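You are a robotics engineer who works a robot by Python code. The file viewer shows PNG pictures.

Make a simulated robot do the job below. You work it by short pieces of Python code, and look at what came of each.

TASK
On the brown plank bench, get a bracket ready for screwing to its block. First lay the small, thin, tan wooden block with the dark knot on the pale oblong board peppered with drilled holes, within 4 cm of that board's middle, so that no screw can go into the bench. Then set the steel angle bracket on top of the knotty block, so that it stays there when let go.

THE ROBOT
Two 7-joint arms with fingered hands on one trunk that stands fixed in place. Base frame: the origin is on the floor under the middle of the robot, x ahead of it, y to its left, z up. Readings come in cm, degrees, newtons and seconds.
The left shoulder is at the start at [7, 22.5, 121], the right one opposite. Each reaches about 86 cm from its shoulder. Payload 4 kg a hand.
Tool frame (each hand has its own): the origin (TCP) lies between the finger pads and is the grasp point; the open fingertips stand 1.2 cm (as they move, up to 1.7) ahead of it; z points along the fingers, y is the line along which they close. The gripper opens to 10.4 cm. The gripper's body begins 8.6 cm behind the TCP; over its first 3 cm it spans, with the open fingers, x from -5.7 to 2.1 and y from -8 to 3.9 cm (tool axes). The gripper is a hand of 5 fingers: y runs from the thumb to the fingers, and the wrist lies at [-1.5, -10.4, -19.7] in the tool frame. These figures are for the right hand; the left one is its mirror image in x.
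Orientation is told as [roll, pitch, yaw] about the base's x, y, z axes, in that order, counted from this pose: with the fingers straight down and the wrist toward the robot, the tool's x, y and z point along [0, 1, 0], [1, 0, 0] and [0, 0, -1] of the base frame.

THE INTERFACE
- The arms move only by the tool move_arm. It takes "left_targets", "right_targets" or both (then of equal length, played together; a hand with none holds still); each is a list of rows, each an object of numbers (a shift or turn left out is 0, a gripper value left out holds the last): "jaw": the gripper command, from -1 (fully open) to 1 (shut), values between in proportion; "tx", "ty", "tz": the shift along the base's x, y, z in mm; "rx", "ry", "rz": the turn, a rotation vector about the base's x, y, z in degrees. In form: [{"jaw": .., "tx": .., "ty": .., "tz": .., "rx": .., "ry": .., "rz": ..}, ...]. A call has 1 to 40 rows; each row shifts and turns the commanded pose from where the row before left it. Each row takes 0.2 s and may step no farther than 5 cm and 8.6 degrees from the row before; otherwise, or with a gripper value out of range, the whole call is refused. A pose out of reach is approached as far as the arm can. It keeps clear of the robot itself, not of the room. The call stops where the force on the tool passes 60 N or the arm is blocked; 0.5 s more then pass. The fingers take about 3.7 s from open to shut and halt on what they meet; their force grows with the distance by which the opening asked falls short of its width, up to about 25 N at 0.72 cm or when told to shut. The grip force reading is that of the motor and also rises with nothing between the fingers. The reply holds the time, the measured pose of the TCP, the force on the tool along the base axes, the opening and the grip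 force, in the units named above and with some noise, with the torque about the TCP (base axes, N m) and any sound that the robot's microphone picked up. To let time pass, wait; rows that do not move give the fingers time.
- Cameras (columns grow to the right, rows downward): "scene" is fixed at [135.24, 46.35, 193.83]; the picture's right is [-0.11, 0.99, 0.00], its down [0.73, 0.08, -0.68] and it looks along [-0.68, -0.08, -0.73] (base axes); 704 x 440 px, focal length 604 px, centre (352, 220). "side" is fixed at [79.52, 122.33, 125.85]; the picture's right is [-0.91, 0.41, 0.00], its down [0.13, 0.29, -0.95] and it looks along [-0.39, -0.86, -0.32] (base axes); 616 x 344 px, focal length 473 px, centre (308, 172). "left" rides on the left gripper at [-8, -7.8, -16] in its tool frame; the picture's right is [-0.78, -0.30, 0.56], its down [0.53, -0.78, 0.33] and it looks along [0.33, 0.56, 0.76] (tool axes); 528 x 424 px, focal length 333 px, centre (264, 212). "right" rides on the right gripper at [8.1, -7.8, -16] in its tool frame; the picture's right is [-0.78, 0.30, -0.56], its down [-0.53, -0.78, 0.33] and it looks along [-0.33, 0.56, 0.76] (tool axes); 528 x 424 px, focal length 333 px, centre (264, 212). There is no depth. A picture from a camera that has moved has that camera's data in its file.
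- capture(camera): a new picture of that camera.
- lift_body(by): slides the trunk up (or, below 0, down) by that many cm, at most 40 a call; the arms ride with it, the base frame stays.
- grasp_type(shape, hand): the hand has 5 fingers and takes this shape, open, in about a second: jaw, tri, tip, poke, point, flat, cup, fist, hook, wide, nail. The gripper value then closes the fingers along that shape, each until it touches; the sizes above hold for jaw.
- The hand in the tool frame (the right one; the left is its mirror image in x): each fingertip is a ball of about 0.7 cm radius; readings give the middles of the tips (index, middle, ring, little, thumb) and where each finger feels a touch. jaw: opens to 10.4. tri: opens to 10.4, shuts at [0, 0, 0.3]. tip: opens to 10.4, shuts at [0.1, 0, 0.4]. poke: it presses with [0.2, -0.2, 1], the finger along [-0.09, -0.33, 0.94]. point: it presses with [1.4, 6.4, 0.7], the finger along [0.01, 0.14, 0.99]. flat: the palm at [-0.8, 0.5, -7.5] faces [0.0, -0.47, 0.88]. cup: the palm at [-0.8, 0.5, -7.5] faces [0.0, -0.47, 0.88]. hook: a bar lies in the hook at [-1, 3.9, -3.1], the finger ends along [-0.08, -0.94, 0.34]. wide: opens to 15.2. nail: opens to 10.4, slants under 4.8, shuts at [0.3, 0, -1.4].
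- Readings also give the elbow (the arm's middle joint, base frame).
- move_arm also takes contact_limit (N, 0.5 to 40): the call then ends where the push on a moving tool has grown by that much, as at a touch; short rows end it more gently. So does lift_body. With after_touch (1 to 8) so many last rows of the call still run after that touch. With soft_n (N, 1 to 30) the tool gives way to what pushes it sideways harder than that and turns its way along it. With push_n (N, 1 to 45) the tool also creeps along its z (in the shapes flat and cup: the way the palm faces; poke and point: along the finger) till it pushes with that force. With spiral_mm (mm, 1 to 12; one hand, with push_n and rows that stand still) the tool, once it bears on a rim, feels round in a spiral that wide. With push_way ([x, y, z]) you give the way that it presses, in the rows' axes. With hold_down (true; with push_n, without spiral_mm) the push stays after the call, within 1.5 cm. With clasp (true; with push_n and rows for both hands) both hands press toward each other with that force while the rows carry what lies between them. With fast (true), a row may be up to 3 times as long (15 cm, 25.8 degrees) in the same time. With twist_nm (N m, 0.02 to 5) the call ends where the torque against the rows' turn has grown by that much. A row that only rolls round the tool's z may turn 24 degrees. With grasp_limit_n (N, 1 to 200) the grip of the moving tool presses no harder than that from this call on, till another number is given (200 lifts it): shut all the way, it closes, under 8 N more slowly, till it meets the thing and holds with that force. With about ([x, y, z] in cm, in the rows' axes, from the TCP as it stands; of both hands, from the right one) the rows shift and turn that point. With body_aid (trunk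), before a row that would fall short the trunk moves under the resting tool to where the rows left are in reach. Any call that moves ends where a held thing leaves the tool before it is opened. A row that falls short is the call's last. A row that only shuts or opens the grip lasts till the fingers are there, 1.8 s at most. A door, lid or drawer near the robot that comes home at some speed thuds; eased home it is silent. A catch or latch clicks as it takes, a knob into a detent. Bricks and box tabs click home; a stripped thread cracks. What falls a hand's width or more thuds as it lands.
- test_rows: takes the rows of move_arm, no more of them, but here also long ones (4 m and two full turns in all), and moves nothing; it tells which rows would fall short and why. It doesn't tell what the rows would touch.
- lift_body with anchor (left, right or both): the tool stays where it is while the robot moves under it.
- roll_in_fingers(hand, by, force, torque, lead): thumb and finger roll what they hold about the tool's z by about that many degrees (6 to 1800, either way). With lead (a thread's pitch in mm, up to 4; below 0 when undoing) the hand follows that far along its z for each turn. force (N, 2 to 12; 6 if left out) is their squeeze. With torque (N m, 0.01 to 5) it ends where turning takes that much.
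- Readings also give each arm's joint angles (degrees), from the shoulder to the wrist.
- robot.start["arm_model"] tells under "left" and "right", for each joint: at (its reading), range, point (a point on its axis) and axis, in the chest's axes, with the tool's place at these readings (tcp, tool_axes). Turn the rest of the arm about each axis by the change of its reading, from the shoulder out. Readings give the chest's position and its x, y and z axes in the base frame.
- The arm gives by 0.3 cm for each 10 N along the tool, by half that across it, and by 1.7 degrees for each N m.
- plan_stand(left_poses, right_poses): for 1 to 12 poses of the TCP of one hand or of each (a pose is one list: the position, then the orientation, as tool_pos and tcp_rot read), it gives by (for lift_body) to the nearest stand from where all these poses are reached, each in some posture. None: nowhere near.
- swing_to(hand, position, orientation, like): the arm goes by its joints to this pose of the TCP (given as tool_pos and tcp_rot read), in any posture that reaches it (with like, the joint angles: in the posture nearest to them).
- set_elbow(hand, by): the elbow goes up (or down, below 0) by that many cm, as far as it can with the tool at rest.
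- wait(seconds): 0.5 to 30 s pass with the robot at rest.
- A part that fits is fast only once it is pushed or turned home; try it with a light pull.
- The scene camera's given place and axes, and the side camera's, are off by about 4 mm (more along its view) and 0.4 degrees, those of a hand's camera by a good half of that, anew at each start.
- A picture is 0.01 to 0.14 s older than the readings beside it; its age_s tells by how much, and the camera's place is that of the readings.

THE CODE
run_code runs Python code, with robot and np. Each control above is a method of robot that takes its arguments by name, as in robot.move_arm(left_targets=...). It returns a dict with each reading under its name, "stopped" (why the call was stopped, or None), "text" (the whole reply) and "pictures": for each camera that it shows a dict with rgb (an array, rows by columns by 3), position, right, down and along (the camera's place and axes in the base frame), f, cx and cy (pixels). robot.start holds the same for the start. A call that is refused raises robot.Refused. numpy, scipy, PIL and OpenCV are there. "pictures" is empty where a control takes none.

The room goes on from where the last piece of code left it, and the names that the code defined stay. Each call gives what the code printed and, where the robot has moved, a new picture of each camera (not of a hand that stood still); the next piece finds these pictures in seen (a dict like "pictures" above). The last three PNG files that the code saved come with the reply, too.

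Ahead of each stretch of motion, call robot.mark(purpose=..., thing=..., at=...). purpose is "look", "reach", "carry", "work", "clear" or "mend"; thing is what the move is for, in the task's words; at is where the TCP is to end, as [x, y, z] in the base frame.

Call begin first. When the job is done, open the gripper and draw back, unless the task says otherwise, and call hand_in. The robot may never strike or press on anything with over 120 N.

Request:
begin()

```text
The code runs in /workdir/runs/start0.
time_s: 0.0
left_tool_pos: [39.67, 45.89, 115.41]
left_tcp_rot: [0.0, 0.0, 0.1]
left_ft_force: [-0.3, 0.2, 0.8]
left_torque: [-0.02, 0.03, 0.01]
left_opening: 10.36
left_grip_force: 0.1
left_shape: jaw
left_fingertips: [[-0.53, 5.82, 0.3], [1.12, 5.98, 0.43], [2.82, 6.03, -0.04], [4.36, 5.73, -1.9], [0.05, -5.82, 0.25]]
left_joint angles: [-5.2, 75.3, 46.2, 118.2, 81.9, -97.8, 17.4]
left_elbow: [7.66, 54.87, 114.12]
right_tool_pos: [59.08, 2.05, 114.55]
right_tcp_rot: [-0.1, 0.0, 0.1]
right_ft_force: [-0.1, 0.5, -0.5]
right_torque: [0.04, 0.01, 0.0]
right_opening: 10.38
right_grip_force: 0.1
right_shape: jaw
right_fingertips: [[0.59, 5.81, 0.38], [-1.03, 5.87, 0.37], [-2.79, 5.95, -0.01], [-4.35, 5.69, -1.88], [0.02, -5.93, 0.15]]
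right_joint angles: [97.9, 12.9, -77.1, 86.6, -118.6, 93.4, -110.5]
right_elbow: [39.17, -27.96, 126.14]
trunk travel left (down, up): [-70.5, 23.5]
chest position: [0.12, 0.05, 121.01]
chest axes: [[1.0, 0.0004, -0.0002], [-0.0004, 1.0, -0.0002], [0.0002, 0.0002, 1.0]]
at 0 s; pictures: scene, right, left, side
```

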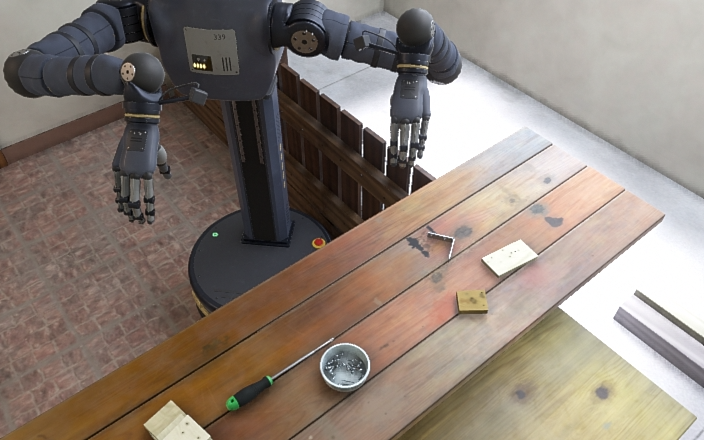

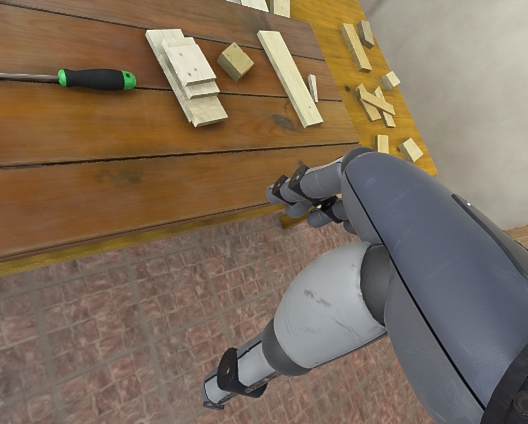

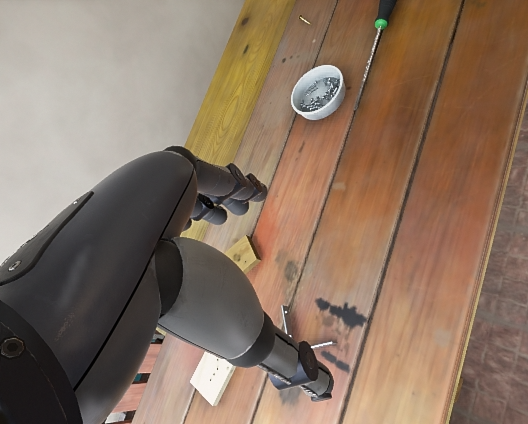

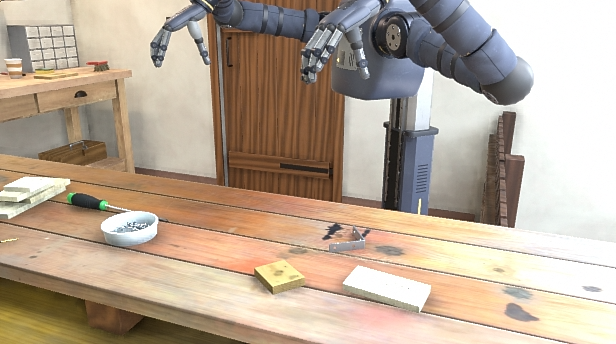

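```python
from PIL import Image
import json
P=robot.start['pictures']
for k,v in P.items():
    print(k,{a:(b if a!='rgb' else b.shape) for a,b in v.items()})
def crop(p,box,s,name):
    im=Image.fromarray(np.asarray(p['rgb']).astype(np.uint8)).crop(box)
    im=im.resize((im.width*s,im.height*s),Image.BICUBIC); im.save(name)
crop(P['scene'],(400,210,560,330),7,'a.png')
crop(P['side'],(240,210,450,325),6,'b.png')
crop(P['left'],(170,220,370,420),5,'c.png')
print(robot.start.keys())
print(robot.start['arm_model'])
```

```text
scene {'position': array([135.24,  46.35, 193.83]), 'right': array([-0.1109,  0.9938,  0.    ]), 'down': array([ 0.7274,  0.0812, -0.6814]), 'along': array([-0.6772, -0.0756, -0.7319]), 'f': 604.4, 'cx': 352.0, 'cy': 220.0, 'age_s': 0.118, 'rgb': (440, 704, 3)}
right {'position': array([ 51.2 ,  10.06, 130.42]), 'right': array([ 0.2969, -0.7758,  0.5568]), 'down': array([-0.7761, -0.5358, -0.3326]), 'along': array([ 0.5563, -0.3334, -0.7611]), 'f': 332.9, 'cx': 264.0, 'cy': 212.0, 'age_s': 0.112, 'rgb': (424, 528, 3)}
left {'position': array([ 31.91,  37.91, 131.28]), 'right': array([-0.2956, -0.7766, -0.5563]), 'down': array([-0.7769,  0.5343, -0.333 ]), 'along': array([ 0.5559,  0.3338, -0.7613]), 'f': 332.9, 'cx': 264.0, 'cy': 212.0, 'age_s': 0.127, 'rgb': (424, 528, 3)}
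side {'position': array([ 79.52, 122.33, 125.85]), 'right': array([-0.9121,  0.4099,  0.    ]), 'down': array([ 0.1301,  0.2896, -0.9483]), 'along': array([-0.3887, -0.8649, -0.3175]), 'f': 472.6, 'cx': 308.0, 'cy': 172.0, 'age_s': 0.115, 'rgb': (344, 616, 3)}
dict_keys(['stopped', 'text', 'time_s', 'left_tool_pos', 'left_tcp_rot', 'left_ft_force', 'left_torque', 'left_opening', 'left_grip_force', 'left_shape', 'left_fingertips', 'left_joint angles', 'left_elbow', 'right_tool_pos', 'right_tcp_rot', 'right_ft_force', 'right_torque', 'right_opening', 'right_grip_force', 'right_shape', 'right_fingertips', 'right_joint angles', 'right_elbow', 'trunk travel left (down, up)', 'chest position', 'chest axes', 'pictures', 'arm_model'])
{'left': {'at': [-5.2, 75.33, 46.24, 118.24, 81.87, -97.78, 17.4], 'range': [[-66.0, 170.0], [-23.0, 147.0], [-147.0, 147.0], [2.0, 144.0], [-164.0, 164.0], [-115.0, 115.0], [-172.0, 172.0]], 'point': [[6.98, 15.48, 0.01], [6.98, 22.48, 0.01], [6.75, 32.05, -2.48], [7.73, 54.77, -7.04], [15.08, 53.7, -0.16], [29.27, 47.44, 14.11], [32.58, 47.45, 9.72]], 'axis': [[0.0, -1.0, -0.0002], [0.9959, 0.0, -0.0905], [0.0229, -0.9675, 0.252], [0.6587, -0.175, -0.7318], [-0.6734, 0.2968, -0.6771], [-0.2391, -0.9541, -0.1804], [-0.602, -0.0001, 0.7985]], 'slides': [False, False, False, False, False, False, False], 'tcp': [39.72, 45.95, -5.61], 'tool_axes': [[0.0003, 1.0, 0.0003], [1.0, -0.0003, 0.0002], [0.0002, 0.0003, -1.0]]}, 'right': {'at': [97.92, 12.94, -77.11, 86.59, -118.58, 93.43, -110.53], 'range': [[-66.0, 170.0], [-23.0, 147.0], [-147.0, 147.0], [2.0, 144.0], [-164.0, 164.0], [-115.0, 115.0], [-172.0, 172.0]], 'point': [[6.98, -15.52, 0.0], [6.98, -22.52, 0.0], [16.54, -24.74, 1.33], [39.21, -28.01, 4.94], [43.52, -19.3, 7.75], [48.63, 0.41, 13.2],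 [51.94, 0.42, 8.81]], 'axis': [[0.0, -1.0, -0.0002], [0.138, 0.0002, -0.9904], [0.9653, -0.2239, 0.1344], [-0.184, -0.2176, 0.9585], [0.2425, 0.935, 0.2588], [-0.7484, 0.35, -0.5633], [0.6016, 0.001, -0.7988]], 'slides': [False, False, False, False, False, False, False], 'tcp': [59.07, 1.93, -6.52], 'tool_axes': [[-0.0011, 1.0, 0.0004], [1.0, 0.0011, -0.0002], [-0.0002, 0.0004, -1.0]]}}
at 0 s; pictures: a.png, b.png, c.png
```

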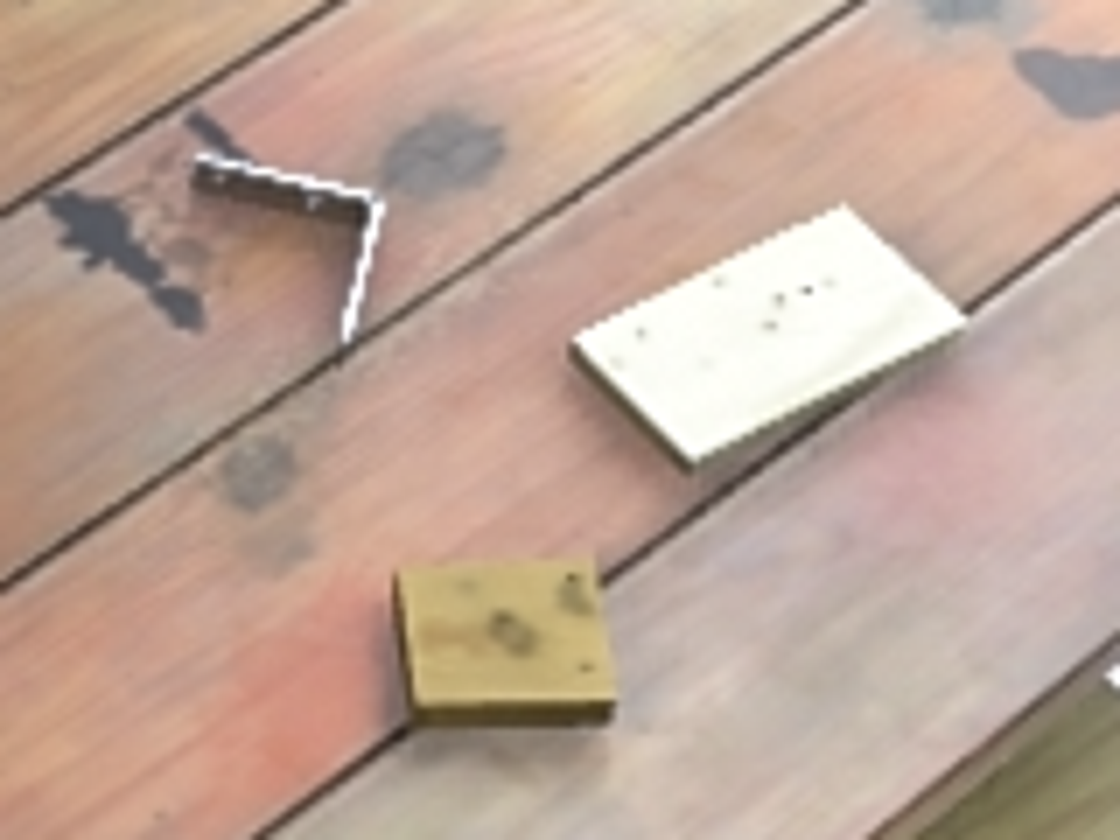

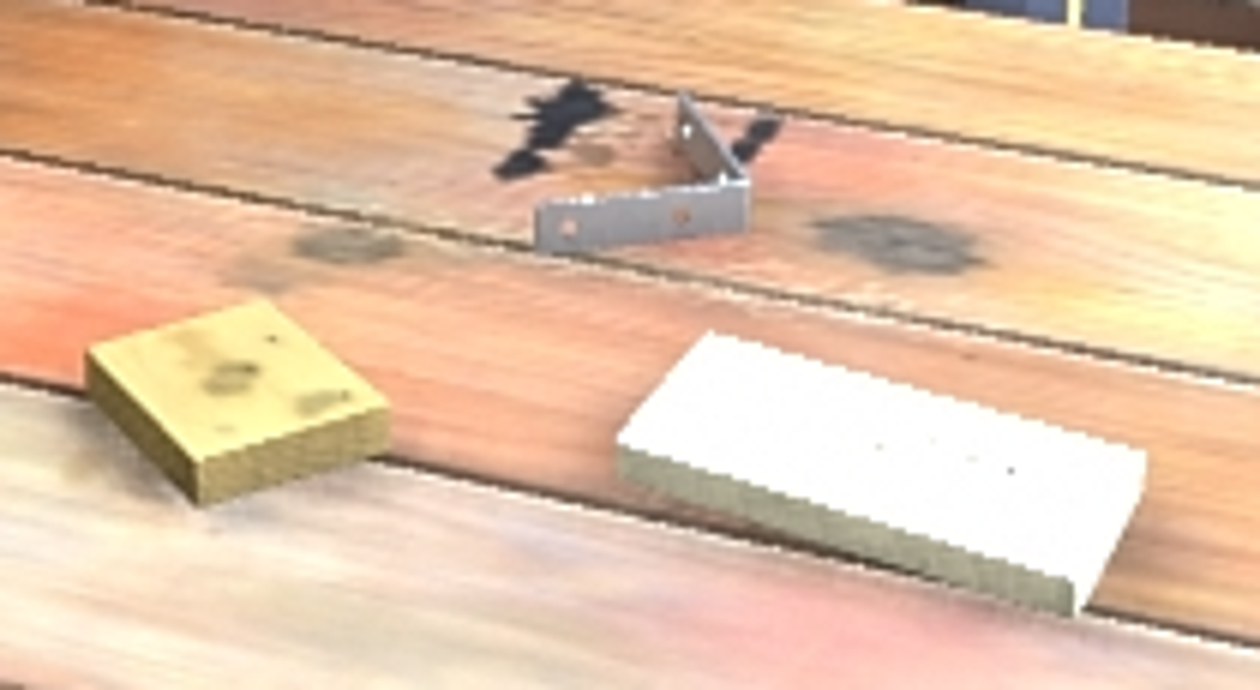

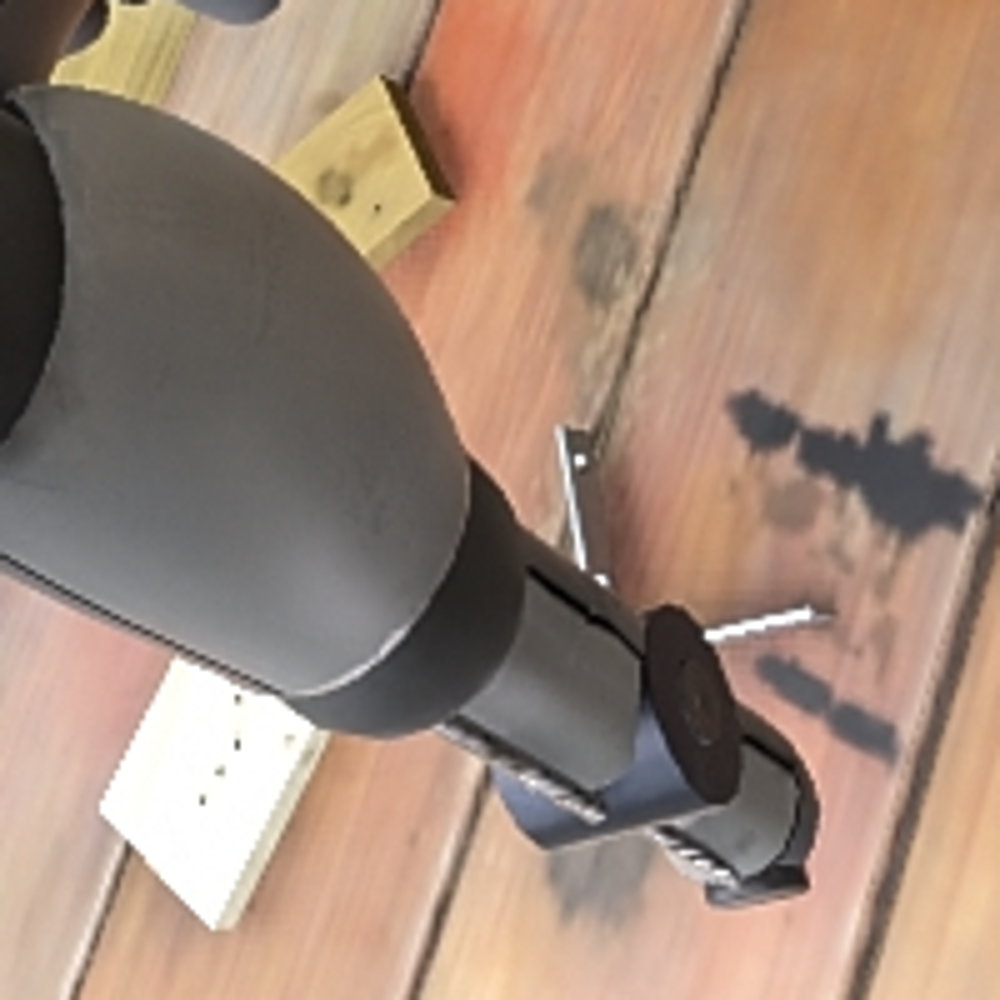

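```python
def ray(p,uv):
    d=p['along']+p['right']*(uv[0]-p['cx'])/p['f']+p['down']*(uv[1]-p['cy'])/p['f']
    return np.array(p['position'],float),d/np.linalg.norm(d)
def tri(obs):
    A=np.zeros((3,3));b=np.zeros(3);R=[]
    for p,uv in obs:
        o,d=ray(p,uv);M=np.eye(3)-np.outer(d,d);A+=M;b+=M@o;R.append((o,M))
    x=np.linalg.solve(A,b)
    return x,[round(float(np.linalg.norm(M@(x-o))),2) for o,M in R]
def onz(p,uv,z):
    o,d=ray(p,uv);return o+d*(z-o[2])/d[2]
def proj(p,x):
    v=np.array(x,float)-p['position'];z=v@p['along']
    return np.array([p['cx']+p['f']*(v@p['right'])/z,p['cy']+p['f']*(v@p['down'])/z])
np.set_printoptions(precision=2,suppress=True)
S=lambda u,v:(P['scene'],(400+u/7,210+v/7))
D=lambda u,v:(P['side'],(240+u/6,210+v/6))
L=lambda u,v:(P['left'],(170+u/5,220+v/5))
pts={
'blkTL':[S(398,571),D(262,298),L(435,197)],
'blkTR':[S(592,556),D(389,405)],
'blkBR':[S(615,701),D(197,459)],
'blkBL':[S(414,705),D(85,352),L(383,77)],
'blkBRb':[S(612,722),D(198,506)],
'blkBLb':[S(413,726),D(87,395),L(404,88)],
'knot':[S(511,632),D(232,376),L(335,187)],
'brdL':[S(571,342),D(712,331)],
'brdB':[S(692,463),D(617,438)],
'brdR':[S(967,321),D(1076,582),L(100,810)],
'brdT':[S(845,204),D(1147,453),L(213,929)],
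'brA':[S(197,158),D(683,92),L(810,610)],
'brC':[S(380,202),D(748,181)],
'brB':[S(346,342),D(537,206),L(560,428)],
'brBb':[S(343,360),D(537,252),L(590,432)],
'stain':[S(258,470),D(347,243),L(605,252)],
'stain2':[S(180,305),D(520,163),L(762,420)],
}
X={}
for k,o in pts.items():
    X[k],r=tri(o);print(k,X[k],r, tri(o[:2])[0] if len(o)>2 else '')
for a,b in [('blkTL','blkTR'),('blkTR','blkBR'),('blkBR','blkBL'),('blkBL','blkTL'),('brdL','brdB'),('brdB','brdR'),('brA','brC'),('brC','brB')]:
    v=X[b]-X[a];print(a,b,np.linalg.norm(v),np.degrees(np.arctan2(v[1],v[0])))
```

```text
blkTL [56.   60.31 88.9 ] [0.4, 0.23, 0.26] [56.   60.12 88.79]
blkTR [54.85 66.05 88.67] [0.14, 0.14] 
blkBR [60.12 66.52 88.71] [0.21, 0.21] 
blkBL [60.97 60.78 88.82] [0.32, 0.13, 0.26] [60.95 60.56 88.68]
blkBRb [60.12 66.62 87.52] [0.15, 0.15] 
blkBLb [60.95 60.85 87.62] [0.25, 0.1, 0.21] [60.95 60.68 87.52]
knot [58.14 63.69 89.05] [0.33, 0.17, 0.23] [58.05 63.48 88.84]
brdL [45.73 65.82 88.29] [0.38, 0.38] 
brdB [50.4  69.39 88.35] [0.32, 0.32] 
brdR [43.77 78.79 88.52] [0.4, 0.18, 0.27] [43.55 78.59 88.18]
brdT [39.15 75.23 88.57] [0.39, 0.28, 0.2] [38.88 75.06 88.25]
brA [39.89 53.83 89.07] [0.41, 0.34, 0.2] [39.66 53.61 88.83]
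brC [40.96 59.66 88.86] [0.33, 0.33] 
brB [47.23 58.75 89.05] [0.41, 0.27, 0.23] [47.11 58.53 88.86]
brBb [47.12 58.69 87.69] [0.19, 0.17, 0.11] [46.99 58.57 87.53]
stain [51.81 56.09 87.69] [0.28, 0.17, 0.17] [51.71 55.91 87.52]
stain2 [45.15 53.53 87.63] [0.37, 0.25, 0.22] [45.   53.3  87.42]
blkTL blkTR 5.854946709511635 101.26954021013681
blkTR blkBR 5.287404573928163 5.081787069847924
blkBR blkBL 5.802668508255397 -81.54026792944796
blkBL blkTL 4.999095303064978 -174.63096149585448
brdL brdB 5.879854130075048 37.44449264755595
brdB brdR 11.494826930922317 125.18288191931643
brA brC 5.925525349915239 79.58776679352967
brC brB 6.3382652527340815 -8.232640619084389
at 0 s; pictures: none, as the robot has not moved
```

```python
from scipy.spatial.transform import Rotation as Rot
R0=np.array([[0,1,0],[1,0,0],[0,0,-1]],float).T
def Rof(rpy): return Rot.from_euler('xyz',rpy,degrees=True)
def jaw_of(w): return float(np.clip(1-2*w/10.4,-1,1))
def rows_from(poses,p0,r0):
    rows=[];p=np.array(p0,float);r=Rof(r0)
    for q,rr,j in poses:
        rr=rr if isinstance(rr,Rot) else Rof(rr)
        d=(np.array(q)-p)*10;v=(rr*r.inv()).as_rotvec(degrees=True)
        row=dict(tx=float(d[0]),ty=float(d[1]),tz=float(d[2]),rx=float(v[0]),ry=float(v[1]),rz=float(v[2]))
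        if j is not None: row['jaw']=float(j)
        rows.append(row);p=np.array(q,float);r=rr
    return rows
st=robot.start
poses=[([58,63.4,96],[0,0,8],None),([58,63.4,89],[0,0,8],None),([58,63.4,95],[0,0,8],None),([44.7,72.3,95],[0,0,36],None),([44.7,72.3,90],[0,0,36],None),([44.7,72.3,97],[0,0,36],None),([43.5,59.3,96],[0,0,81],None),([43.5,59.3,88.7],[0,0,81],None),([43.5,59.3,95],[0,0,81],None),([46,73,95],[0,0,36],None),([46,73,91],[0,0,36],None)]
r=robot.test_rows(left_targets=rows_from(poses,st['left_tool_pos'],st['left_tcp_rot']))
print(r['text'] if isinstance(r,dict) and 'text' in r else r)
for k in ['blkTL','blkTR','blkBR','blkBL','brA','brC','brB']:
    print(k,[onz(p,uv,88.85) for p,uv in pts[k]])
for k in ['brdL','brdB','brdR','brdT']:
    print(k,[onz(p,uv,88.6) for p,uv in pts[k]])
crop(P['right'],(120,0,440,180),4,'a.png')
```

```text
every row is in reach
left fingertips at the last pose, as now bent (base frame): [[51.1, 76.0, 90.7], [50.2, 77.4, 90.6], [49.3, 78.9, 91.0], [48.2, 79.9, 92.9], [41.3, 69.6, 90.8]]
blkTL [array([56.39, 60.1 , 88.85]), array([55.7 , 59.92, 88.85]), array([55.95, 60.6 , 88.85])]
blkTR [array([55.17, 66.01, 88.85]), array([54.8 , 66.19, 88.85])]
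blkBR [array([60.47, 66.49, 88.85]), array([59.96, 66.54, 88.85])]
blkBL [array([61.28, 60.54, 88.85]), array([60.84, 60.67, 88.85]), array([60.93, 61.04, 88.85])]
brA [array([40.11, 53.57, 88.85]), array([39.21, 53.26, 88.85]), array([40.02, 54.11, 88.85])]
brC [array([41.4 , 59.61, 88.85]), array([40.48, 59.29, 88.85])]
brB [array([47.5 , 58.51, 88.85]), array([46.71, 58.2 , 88.85]), array([47.32, 59.1 , 88.85])]
brdL [array([46.49, 65.7 , 88.6 ]), array([45.49, 65.92, 88.6 ])]
brdB [array([51. , 69.3, 88.6]), array([50.19, 69.47, 88.6 ])]
brdR [array([44.2 , 78.41, 88.6 ]), array([43.66, 78.92, 88.6 ]), array([43.79, 79.09, 88.6 ])]
brdT [array([39.56, 74.89, 88.6 ]), array([38.86, 75.29, 88.6 ]), array([39.24, 75.46, 88.6 ])]
at 0 s; pictures: scene, side, a.png
```

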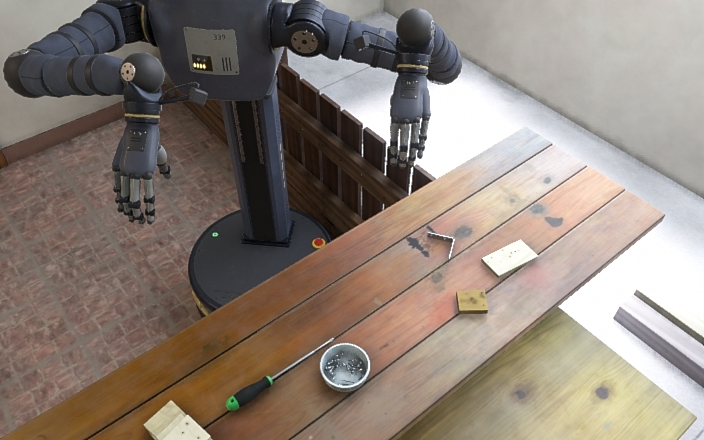

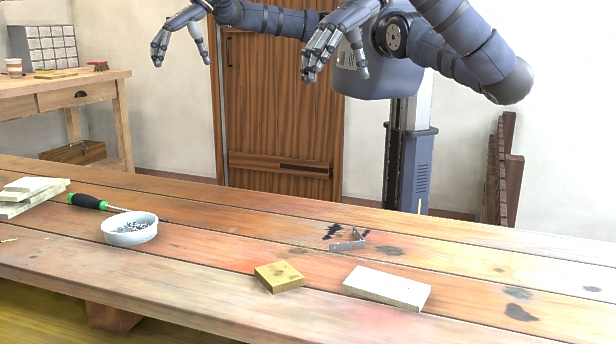

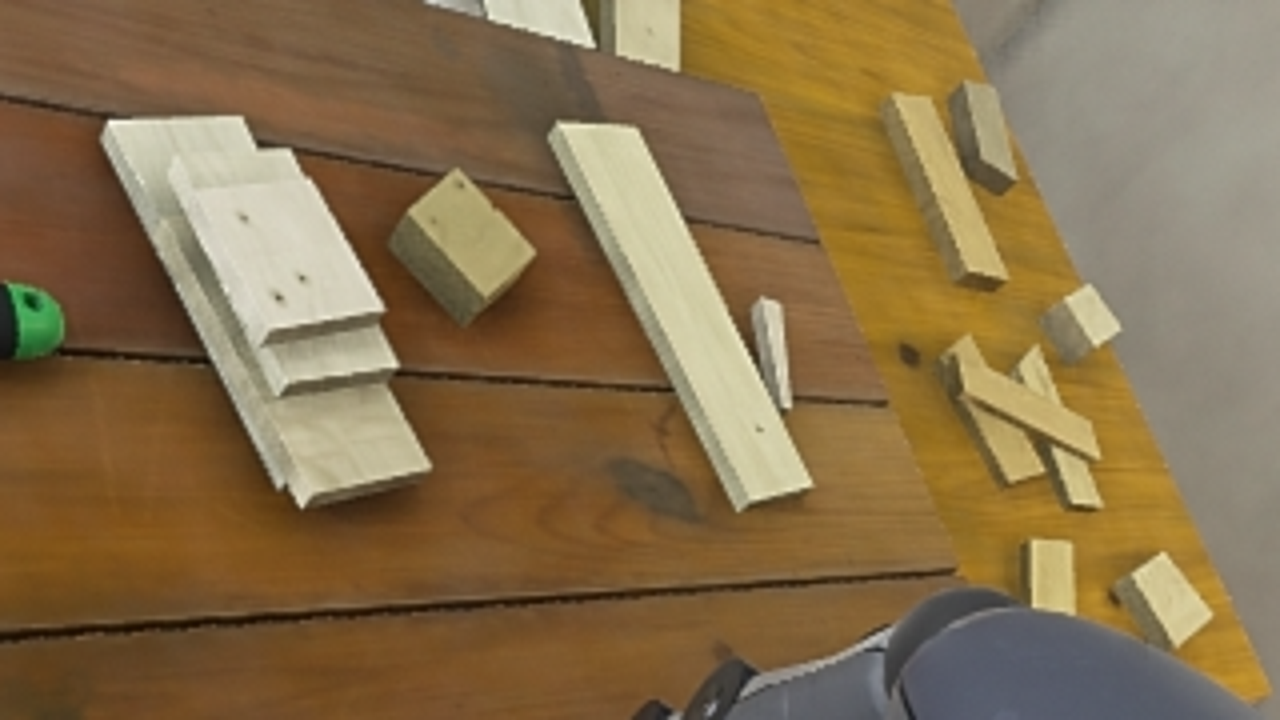

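```python
from scipy.spatial.transform import Slerp
from math import comb
def bez(ctrl,t):
    n=len(ctrl)-1
    return sum(comb(n,i)*t**i*(1-t)**(n-i)*np.array(c,float) for i,c in enumerate(ctrl))
def path(cur,ctrl,rpy,n,j0=None,j1=None,turn=(0,1)):
    p0=cur['left_tool_pos'];r0=cur['left_tcp_rot']
    ctrl=[p0]+list(ctrl)
    ts=np.linspace(0,1,400);C=np.array([bez(ctrl,t) for t in ts])
    s=np.r_[0,np.cumsum(np.linalg.norm(np.diff(C,axis=0),axis=1))];s/=s[-1]
    sl=Slerp([0,1],Rot.concatenate([Rof(r0),Rof(rpy)]))
    out=[]
    for i in range(1,n+1):
        u=i/n;e=0.3*u+0.7*(3*u*u-2*u**3)
        q=bez(ctrl,np.interp(e,s,ts))
        w=float(np.clip((e-turn[0])/(turn[1]-turn[0]),0,1))
        out.append((q,sl(w),None if j1 is None else j0+(j1-j0)*u))
    return rows_from(out,p0,r0)
def show(r):
    print('\n'.join(l for l in r['text'].split('\n') if not l.startswith('right_') and not l.startswith('chest axes')))
robot.mark(purpose='reach',thing='tan wooden block with the dark knot',at=[58.0,63.5,89.2])
cur=robot.grasp_type(shape='tri',hand='left');show(cur)
cur=robot.move_arm(left_targets=path(cur,[[56,61.5,108],[58.0,63.5,94.0]],[0,0,9],14,-1,jaw_of(7.6)));show(cur)
```

```text
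time_s: 0.9
left_tool_pos: [39.69, 45.88, 115.41]
left_tcp_rot: [0.0, 0.0, 0.1]
left_ft_force: [0.1, 0.3, -0.6]
left_torque: [-0.03, -0.01, 0.02]
left_opening: 10.2
left_grip_force: 0.0
left_shape: tri
left_fingertips: [[-0.76, 5.76, 0.28], [0.98, 5.95, 0.36], [2.51, -0.81, -4.98], [3.6, -1.04, -5.52], [0.05, -5.82, 0.25]]
left_joint angles: [-5.2, 75.3, 46.3, 118.2, 81.8, -97.8, 17.4]
left_elbow: [7.81, 54.82, 113.92]
trunk travel left (down, up): [-70.5, 23.5]
chest position: [0.11, 0.04, 121.01]
time_s: 4.2
left_tool_pos: [58.03, 63.44, 93.93]
left_tcp_rot: [-0.1, 0.2, 8.9]
left_ft_force: [0.6, 0.0, 0.2]
left_torque: [-0.02, -0.01, 0.0]
left_opening: 7.45
left_grip_force: 0.1
left_shape: tri
left_fingertips: [[-0.91, 4.21, 0.59], [0.87, 3.96, 0.46], [2.5, -0.71, -5.72], [3.58, -0.83, -6.34], [-0.02, -3.81, 0.4]]
left_joint angles: [-66.7, 114.5, 32.1, 57.3, 132.6, -30.4, -19.5]
left_elbow: [21.1, 52.01, 125.47]
left joints allow a turn about the tool's z of: [0.0, -70.0]
trunk travel left (down, up): [-70.5, 23.5]
chest position: [-0.06, 0.09, 121.13]
at 4 s; pictures: scene, left, side
```

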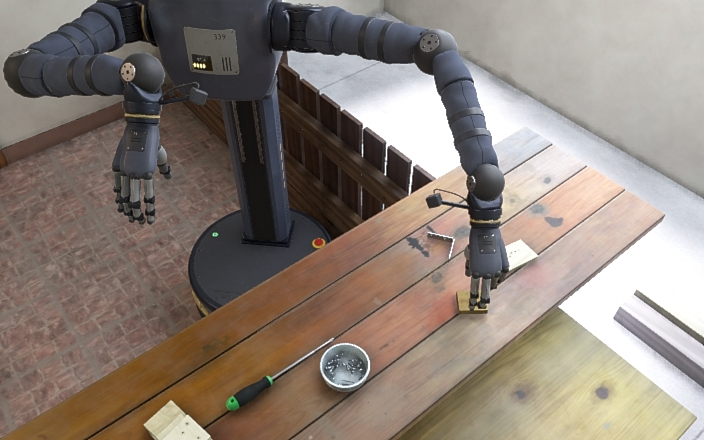

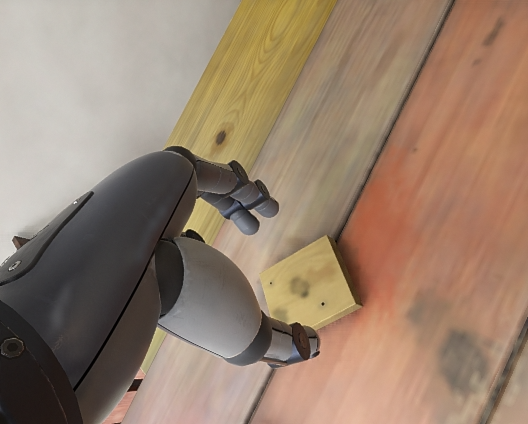

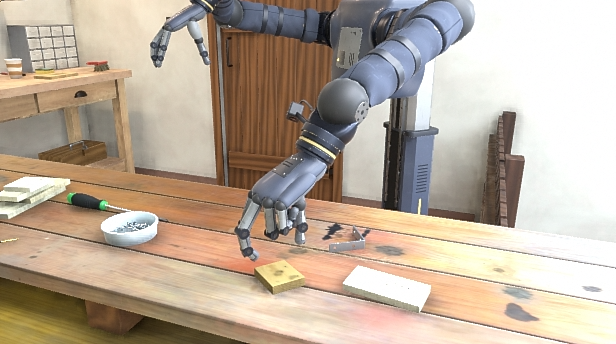

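```python
Q=dict(seen)
crop(Q['left'],(220,190,390,370),6,'a.png')
crop(Q['side'],(220,200,380,310),7,'b.png')
poses=[([58,63.4,89],[0,0,9],None),([58,63.4,93],[0,0,9],None),([44.7,72.3,94],[0,0,36],None),([44.7,72.3,90],[0,0,36],None),([44.7,72.3,96],[0,0,36],None),([43.5,59.3,95],[0,0,81],None),([43.5,59.3,88.7],[0,0,81],None),([43.5,59.3,95],[0,0,81],None),([46,73,95],[0,0,36],None),([46,73,91],[0,0,36],None)]
r=robot.test_rows(left_targets=rows_from(poses,cur['left_tool_pos'],cur['left_tcp_rot']));print(r['text'])
```

```text
left hand would fall short: row 1, 6, 7, 8, 9 (row 1: joint 1, 5 at its end (1 is at the shoulder); short by 1.7 cm and 0.0 degrees; another posture of the arm reaches the last pose; with body_aid the robot looks for a place from which the rows are in reach)
left fingertips at the last pose, as now bent (base frame): [[50.0, 74.9, 90.6], [48.7, 76.2, 90.7], [44.0, 74.8, 96.8], [43.3, 75.6, 97.4], [43.0, 70.9, 90.7]]
at 4 s; pictures: scene, side, a.png, b.png
```

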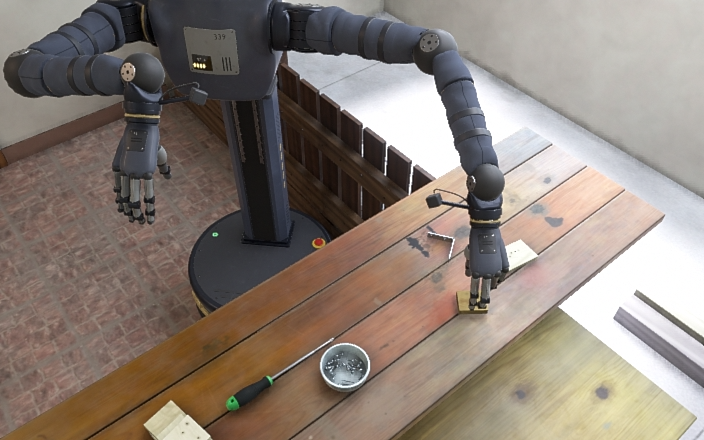

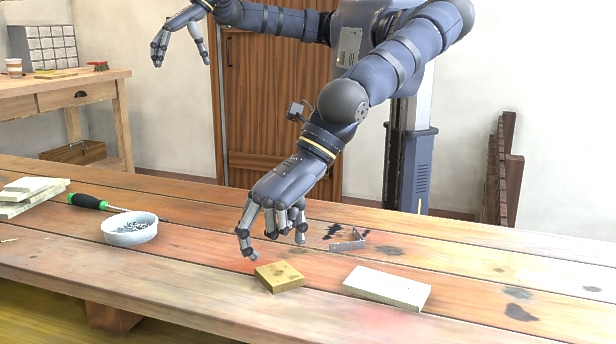

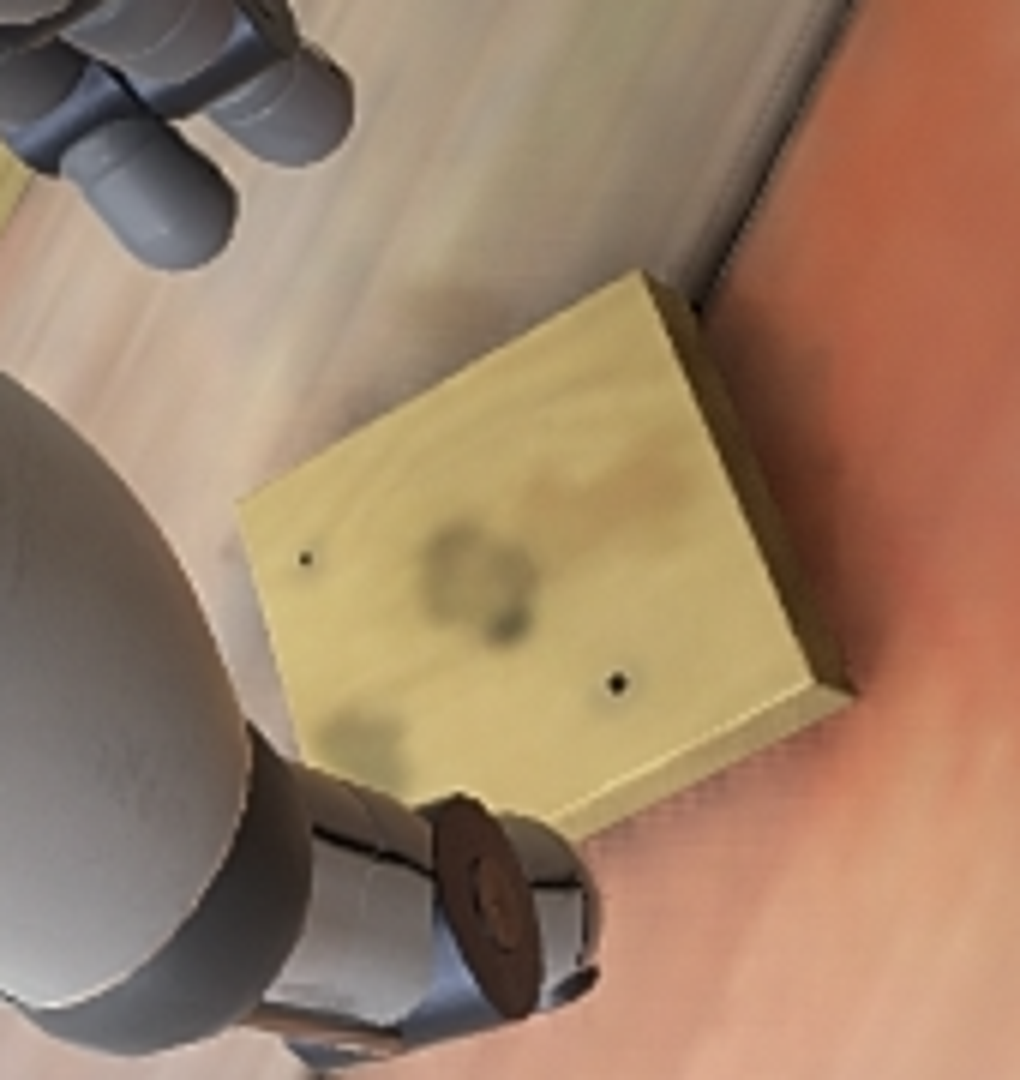

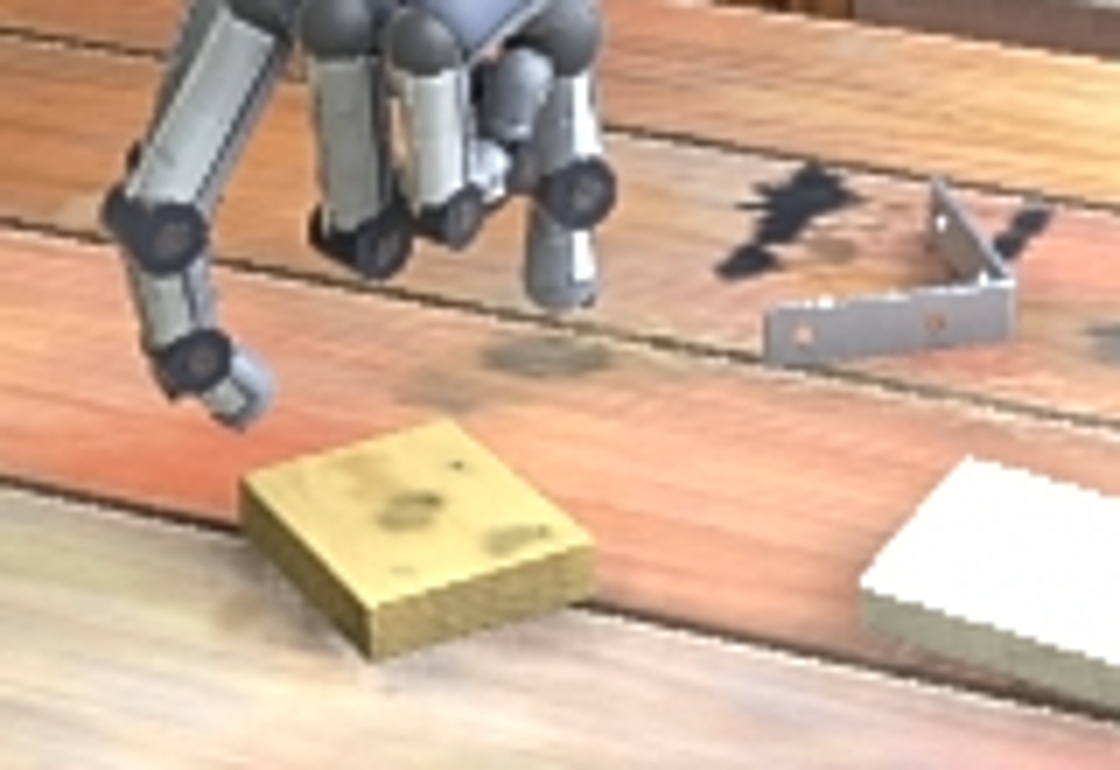

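```python
L2=lambda u,v:(Q['left'],(220+u/6,190+v/6))
new={'blkBL':L2(641,268),'blkTL':L2(815,680),'blkBR':L2(237,506),'knot':L2(480,580)}
for k,o in new.items():
    print(k,tri(pts[k]+[o,o,o]),onz(*o,88.8),onz(*o,89.0))
print('TLb',onz(*L2(857,697),87.6), 'stain',tri(pts['stain']+[(Q['left'],(463,362))]*3))
AM=robot.start['arm_model']['left']
def fk(q):
    T=np.eye(4);pl=[]
    for i in range(7):
        a=np.array(AM['axis'][i]);p=np.array(AM['point'][i])
        pl.append((T@np.r_[p,1])[:3])
        R=Rot.from_rotvec(a/np.linalg.norm(a)*np.radians(q[i]-AM['at'][i])).as_matrix()
        M=np.eye(4);M[:3,:3]=R;M[:3,3]=p-R@p;T=T@M
    return (T@np.r_[AM['tcp'],1])[:3],T[:3,:3]@np.array(AM['tool_axes']).T,pl
from scipy.optimize import least_squares
q0=np.array(cur['left_joint angles']);print(fk(q0)[:2])
def ik(pos,rpy,q0,ez,cz=121.1):
    Rt=Rof(rpy).as_matrix()@R0
    def f(q):
        p,R,pl=fk(q)
        return np.r_[p+[0,0,cz]-pos,30*Rot.from_matrix(R@Rt.T).as_rotvec(),0.3*(pl[3][2]+cz-ez),1e-4*(q-q0)]
    s=least_squares(f,q0);return s.x,np.linalg.norm(s.fun[:6]),fk(s.x)[2][3]+[0,0,cz]
q=q0.copy()
for ez in np.arange(125,107,-2.):
    q,e,el=ik(np.array(cur['left_tool_pos']),[0,0,9],q,ez);print(ez,q.round(0),round(e,2),el)
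```

```text
blkBL (array([61.03, 61.08, 88.97]), [0.6, 0.14, 0.16, 0.22, 0.22, 0.22]) [61.14 61.36 88.8 ] [61.05 61.3  89.  ]
blkTL (array([56.02, 60.58, 89.  ]), [0.61, 0.23, 0.14, 0.2, 0.2, 0.2]) [56.05 60.84 88.8 ] [56.01 60.78 89.  ]
blkBR (array([60.19, 67.03, 89.12]), [0.67, 0.08, 0.21, 0.21, 0.21]) [60.28 67.46 88.8 ] [60.2  67.33 89.  ]
knot (array([58.16, 63.94, 89.19]), [0.58, 0.11, 0.07, 0.2, 0.2, 0.2]) [58.28 64.34 88.8 ] [58.21 64.24 89.  ]
TLb [56.   60.81 87.6 ] stain (array([51.79, 56.34, 87.72]), [0.49, 0.15, 0.08, 0.19, 0.19, 0.19])
(array([ 58.11,  63.43, -27.14]), array([[-0.16,  0.99, -0.  ],
       [ 0.99,  0.16, -0.  ],
       [-0.  , -0.  , -1.  ]]))
125.0 [-68. 113.  35.  58. 129. -31. -18.] 0.0 [ 20.73  52.29 125.  ]
123.0 [-76. 110.  51.  58. 117. -35. -13.] 0.0 [ 19.73  52.92 123.  ]
121.0 [-87. 108.  70.  58. 107. -39. -10.] 0.0 [ 19.01  53.27 121.  ]
119.0 [-100.  107.   90.   58.   98.  -43.   -9.] 0.0 [ 18.52  53.39 119.  ]
117.0 [-113.  108.  110.   58.   91.  -47.   -8.] 0.0 [ 18.26  53.28 117.  ]
115.0 [-124.  110.  127.   58.   83.  -52.   -9.] 0.0 [ 18.21  52.97 115.  ]
113.0 [-132.  113.  142.   58.   76.  -56.  -10.] 0.0 [ 18.38  52.43 113.  ]
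111.0 [-137.  116.  155.   58.   69.  -60.  -11.] 0.0 [ 18.8   51.65 111.  ]
109.0 [-140.  121.  167.   58.   62.  -65.  -14.] 0.0 [ 19.52  50.57 109.  ]
at 4 s; pictures: none, as the robot has not moved
```

```python
def tst(poses,dz):
    ps=[(np.array(p)+[0,0,dz],r,None) for p,r in poses]
    r=robot.test_rows(left_targets=rows_from(ps,cur['left_tool_pos'],cur['left_tcp_rot']));print(dz,r['text'].split('\n')[0])
A=[([58.1,64.1,89],[0,0,8]),([58.1,64.1,93],[0,0,9]),([44.8,72.6,94],[0,0,36]),([44.8,72.6,90],[0,0,36]),([44.8,72.6,95],[0,0,36])]
B1=[([43.5,59.6,94],[0,0,81]),([43.5,59.6,88.7],[0,0,81]),([43.5,59.6,94],[0,0,81]),([46,73,94],[0,0,36]),([46,73,91],[0,0,36]),([42,66,106],[0,0,30])]
B2=[([40.6,57.3,94],[0,0,-10]),([40.6,57.3,88.7],[0,0,-10]),([40.6,57.3,94],[0,0,-10]),([44,71,94],[0,0,36]),([44,71,91],[0,0,36]),([42,66,106],[0,0,30])]
for dz in (5,6,8):
    tst(A+B1,dz);tst(A+B2,dz)
for pos,rpy in A+B1[:2]+B2[:2]:
    print(pos,rpy)
    q=q0.copy()
    for ez in (128,124,120,116):
        q,e,el=ik(np.array(pos),rpy,q,ez,116.1);print('   ',ez,q.round(0),round(e,2),el)
```

```text
5 every row is in reach
5 every row is in reach
6 every row is in reach
6 every row is in reach
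8 every row is in reach
8 every row is in reach
[58.1, 64.1, 89] [0, 0, 8]
    128 [-62. 138. -19.  56. 226. -31. -73.] 0.3 [ 29.09  45.15 125.6 ]
    124 [-61. 127.   1.  55. 184. -27. -50.] 0.0 [ 25.18  48.93 124.  ]
    120 [-68. 115.  34.  55. 136. -31. -24.] 0.0 [ 21.25  52.05 120.  ]
    116 [-87. 109.  69.  55. 111. -39. -15.] 0.0 [ 19.43  53.1  116.  ]
[58.1, 64.1, 93] [0, 0, 9]
    128 [-57. 139. -23.  57. 221. -33. -67.] 0.01 [ 28.57  44.57 127.89]
    124 [-55. 119.  15.  57. 147. -31. -26.] 0.0 [ 21.64  51.04 124.  ]
    120 [-66. 111.  44.  57. 119. -39. -14.] 0.0 [ 19.47  52.84 120.  ]
    116 [-89. 107.  81.  57. 100. -47. -10.] 0.0 [ 18.49  53.47 116.  ]
[44.8, 72.6, 94] [0, 0, 36]
    128 [-16. 114. -26.  74. 120. -24.  15.] 0.0 [ 12.18  52.89 128.  ]
    124 [ -3. 105. -24.  74. 100. -34.  22.] 0.0 [  9.28  54.5  124.  ]
    120 [ 16.  98. -31.  74.  88. -42.  23.] 0.0 [  7.67  55.3  120.  ]
    116 [ 89.  93. -93.  74.  78. -51.  22.] 0.0 [  6.96  55.54 116.  ]
[44.8, 72.6, 90] [0, 0, 36]
    128 [-30. 118. -26.  73. 142. -14.   1.] 0.0 [ 15.81  52.04 128.  ]
    124 [-17. 107. -20.  73. 105. -25.  22.] 0.0 [ 11.34  54.29 124.  ]
    120 [ -1.  98. -23.  73.  90. -35.  25.] 0.0 [  8.91  55.25 120.  ]
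    116 [ 76.  92. -89.  73.  80. -43.  24.] 0.0 [  7.57  55.53 116.  ]
[44.8, 72.6, 95] [0, 0, 36]
    128 [-13. 114. -26.  74. 117. -26.  16.] 0.0 [ 11.53  52.99 128.  ]
    124 [ -1. 105. -24.  74.  99. -36.  22.] 0.0 [  8.9   54.53 124.  ]
    120 [ 19.  98. -32.  74.  87. -44.  23.] 0.0 [  7.46  55.31 120.  ]
    116 [ 91.  94. -93.  74.  78. -52.  21.] 0.0 [  6.9   55.54 116.  ]
[43.5, 59.6, 94] [0, 0, 81]
    128 [-18. 114.  -6. 103.  69. -68. 109.] 0.0 [ 12.98  52.74 128.  ]
    124 [-17. 106.  -0. 103.  63. -77. 106.] 0.0 [ 11.46  54.27 124.  ]
    120 [-20.  98.   9. 103.  58. -84. 102.] 0.0 [ 10.48  55.12 120.  ]
    116 [-88.  92.  84. 103.  52. -90.  97.] 0.0 [  9.97  55.4  116.  ]
[43.5, 59.6, 88.7] [0, 0, 81]
    128 [-31. 117.  -5. 101.  67. -59. 118.] 0.0 [ 16.38  51.86 128.  ]
    124 [-30. 108.   2. 101.  61. -68. 113.] 0.0 [ 13.86  53.84 124.  ]
    120 [-35. 100.  14. 101.  56. -76. 108.] 0.0 [ 12.07  54.91 120.  ]
    116 [-79.  93.  65. 101.  51. -82. 103.] 0.0 [ 10.82  55.32 116.  ]
[40.6, 57.3, 94] [0, 0, -10]
    128 [-160.   66.  130.   98.  139.  -29.  -42.] 0.0 [  4.    53.18 128.  ]
    124 [-141.   71.  121.   98.  122.  -36.  -31.] 0.0 [  1.97  54.19 124.  ]
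    120 [-118.   74.  106.   98.  111.  -43.  -25.] 0.0 [  0.73  54.71 120.  ]
    116 [-90.  75.  86.  98. 103. -51. -22.] 0.0 [  0.14  54.82 116.  ]
[40.6, 57.3, 88.7] [0, 0, -10]
    128 [-176.   67.  134.   97.  159.  -20.  -61.] 0.0 [  7.58  53.32 128.  ]
    124 [-154.   73.  123.   97.  131.  -26.  -40.] 0.0 [  4.4   54.48 124.  ]
    120 [-125.   76.  103.   97.  115.  -33.  -30.] 0.0 [  2.3   54.97 120.  ]
    116 [-93.  76.  79.  97. 104. -41. -25.] 0.0 [  0.97  54.99 116.  ]
at 4 s; pictures: scene, side
```

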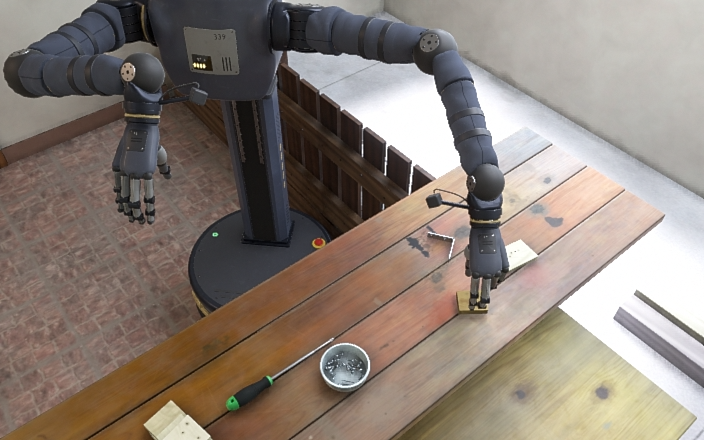

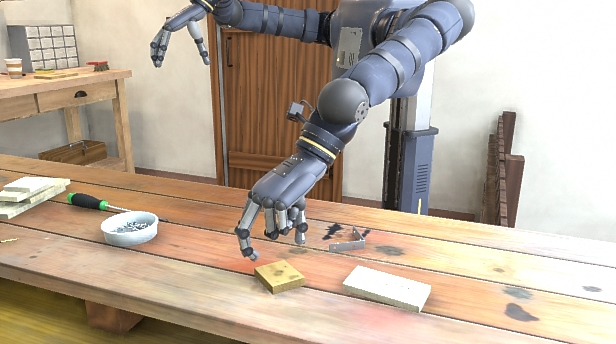

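```python
robot.mark(purpose='reach',thing='tan wooden block with the dark knot',at=[58.0,63.5,88.95])
cur=robot.lift_body(by=-5.0,contact_limit=4);show(cur)
a=robot.capture(camera='side')['pictures']['side'];crop(a,(220,200,380,310),7,'b.png')
a=robot.capture(camera='left')['pictures']['left'];crop(a,(200,160,420,380),5,'a.png')
```

```text
time_s: 8.1
left_tool_pos: [58.24, 63.43, 89.11]
left_tcp_rot: [0.1, -0.3, 8.9]
left_ft_force: [-0.5, -0.3, 2.5]
left_torque: [0.04, -0.1, 0.0]
left_opening: 7.39
left_grip_force: 0.1
left_shape: tri
left_fingertips: [[-0.95, 4.51, 0.32], [0.93, 4.5, 0.35], [2.54, -0.69, -5.52], [3.6, -0.73, -6.14], [-0.1, -4.55, 0.29]]
left_touch: [-, [1.11, 4.53, 1.15], -, -, -]
left_joint angles: [-66.7, 114.3, 32.5, 57.5, 131.9, -30.1, -19.2]
left_elbow: [20.83, 52.12, 120.45]
trunk travel left (down, up): [-65.5, 28.5]
chest position: [-0.03, -0.07, 116.18]
at 8 s; pictures: scene, right, left, side, b.png, a.png
```

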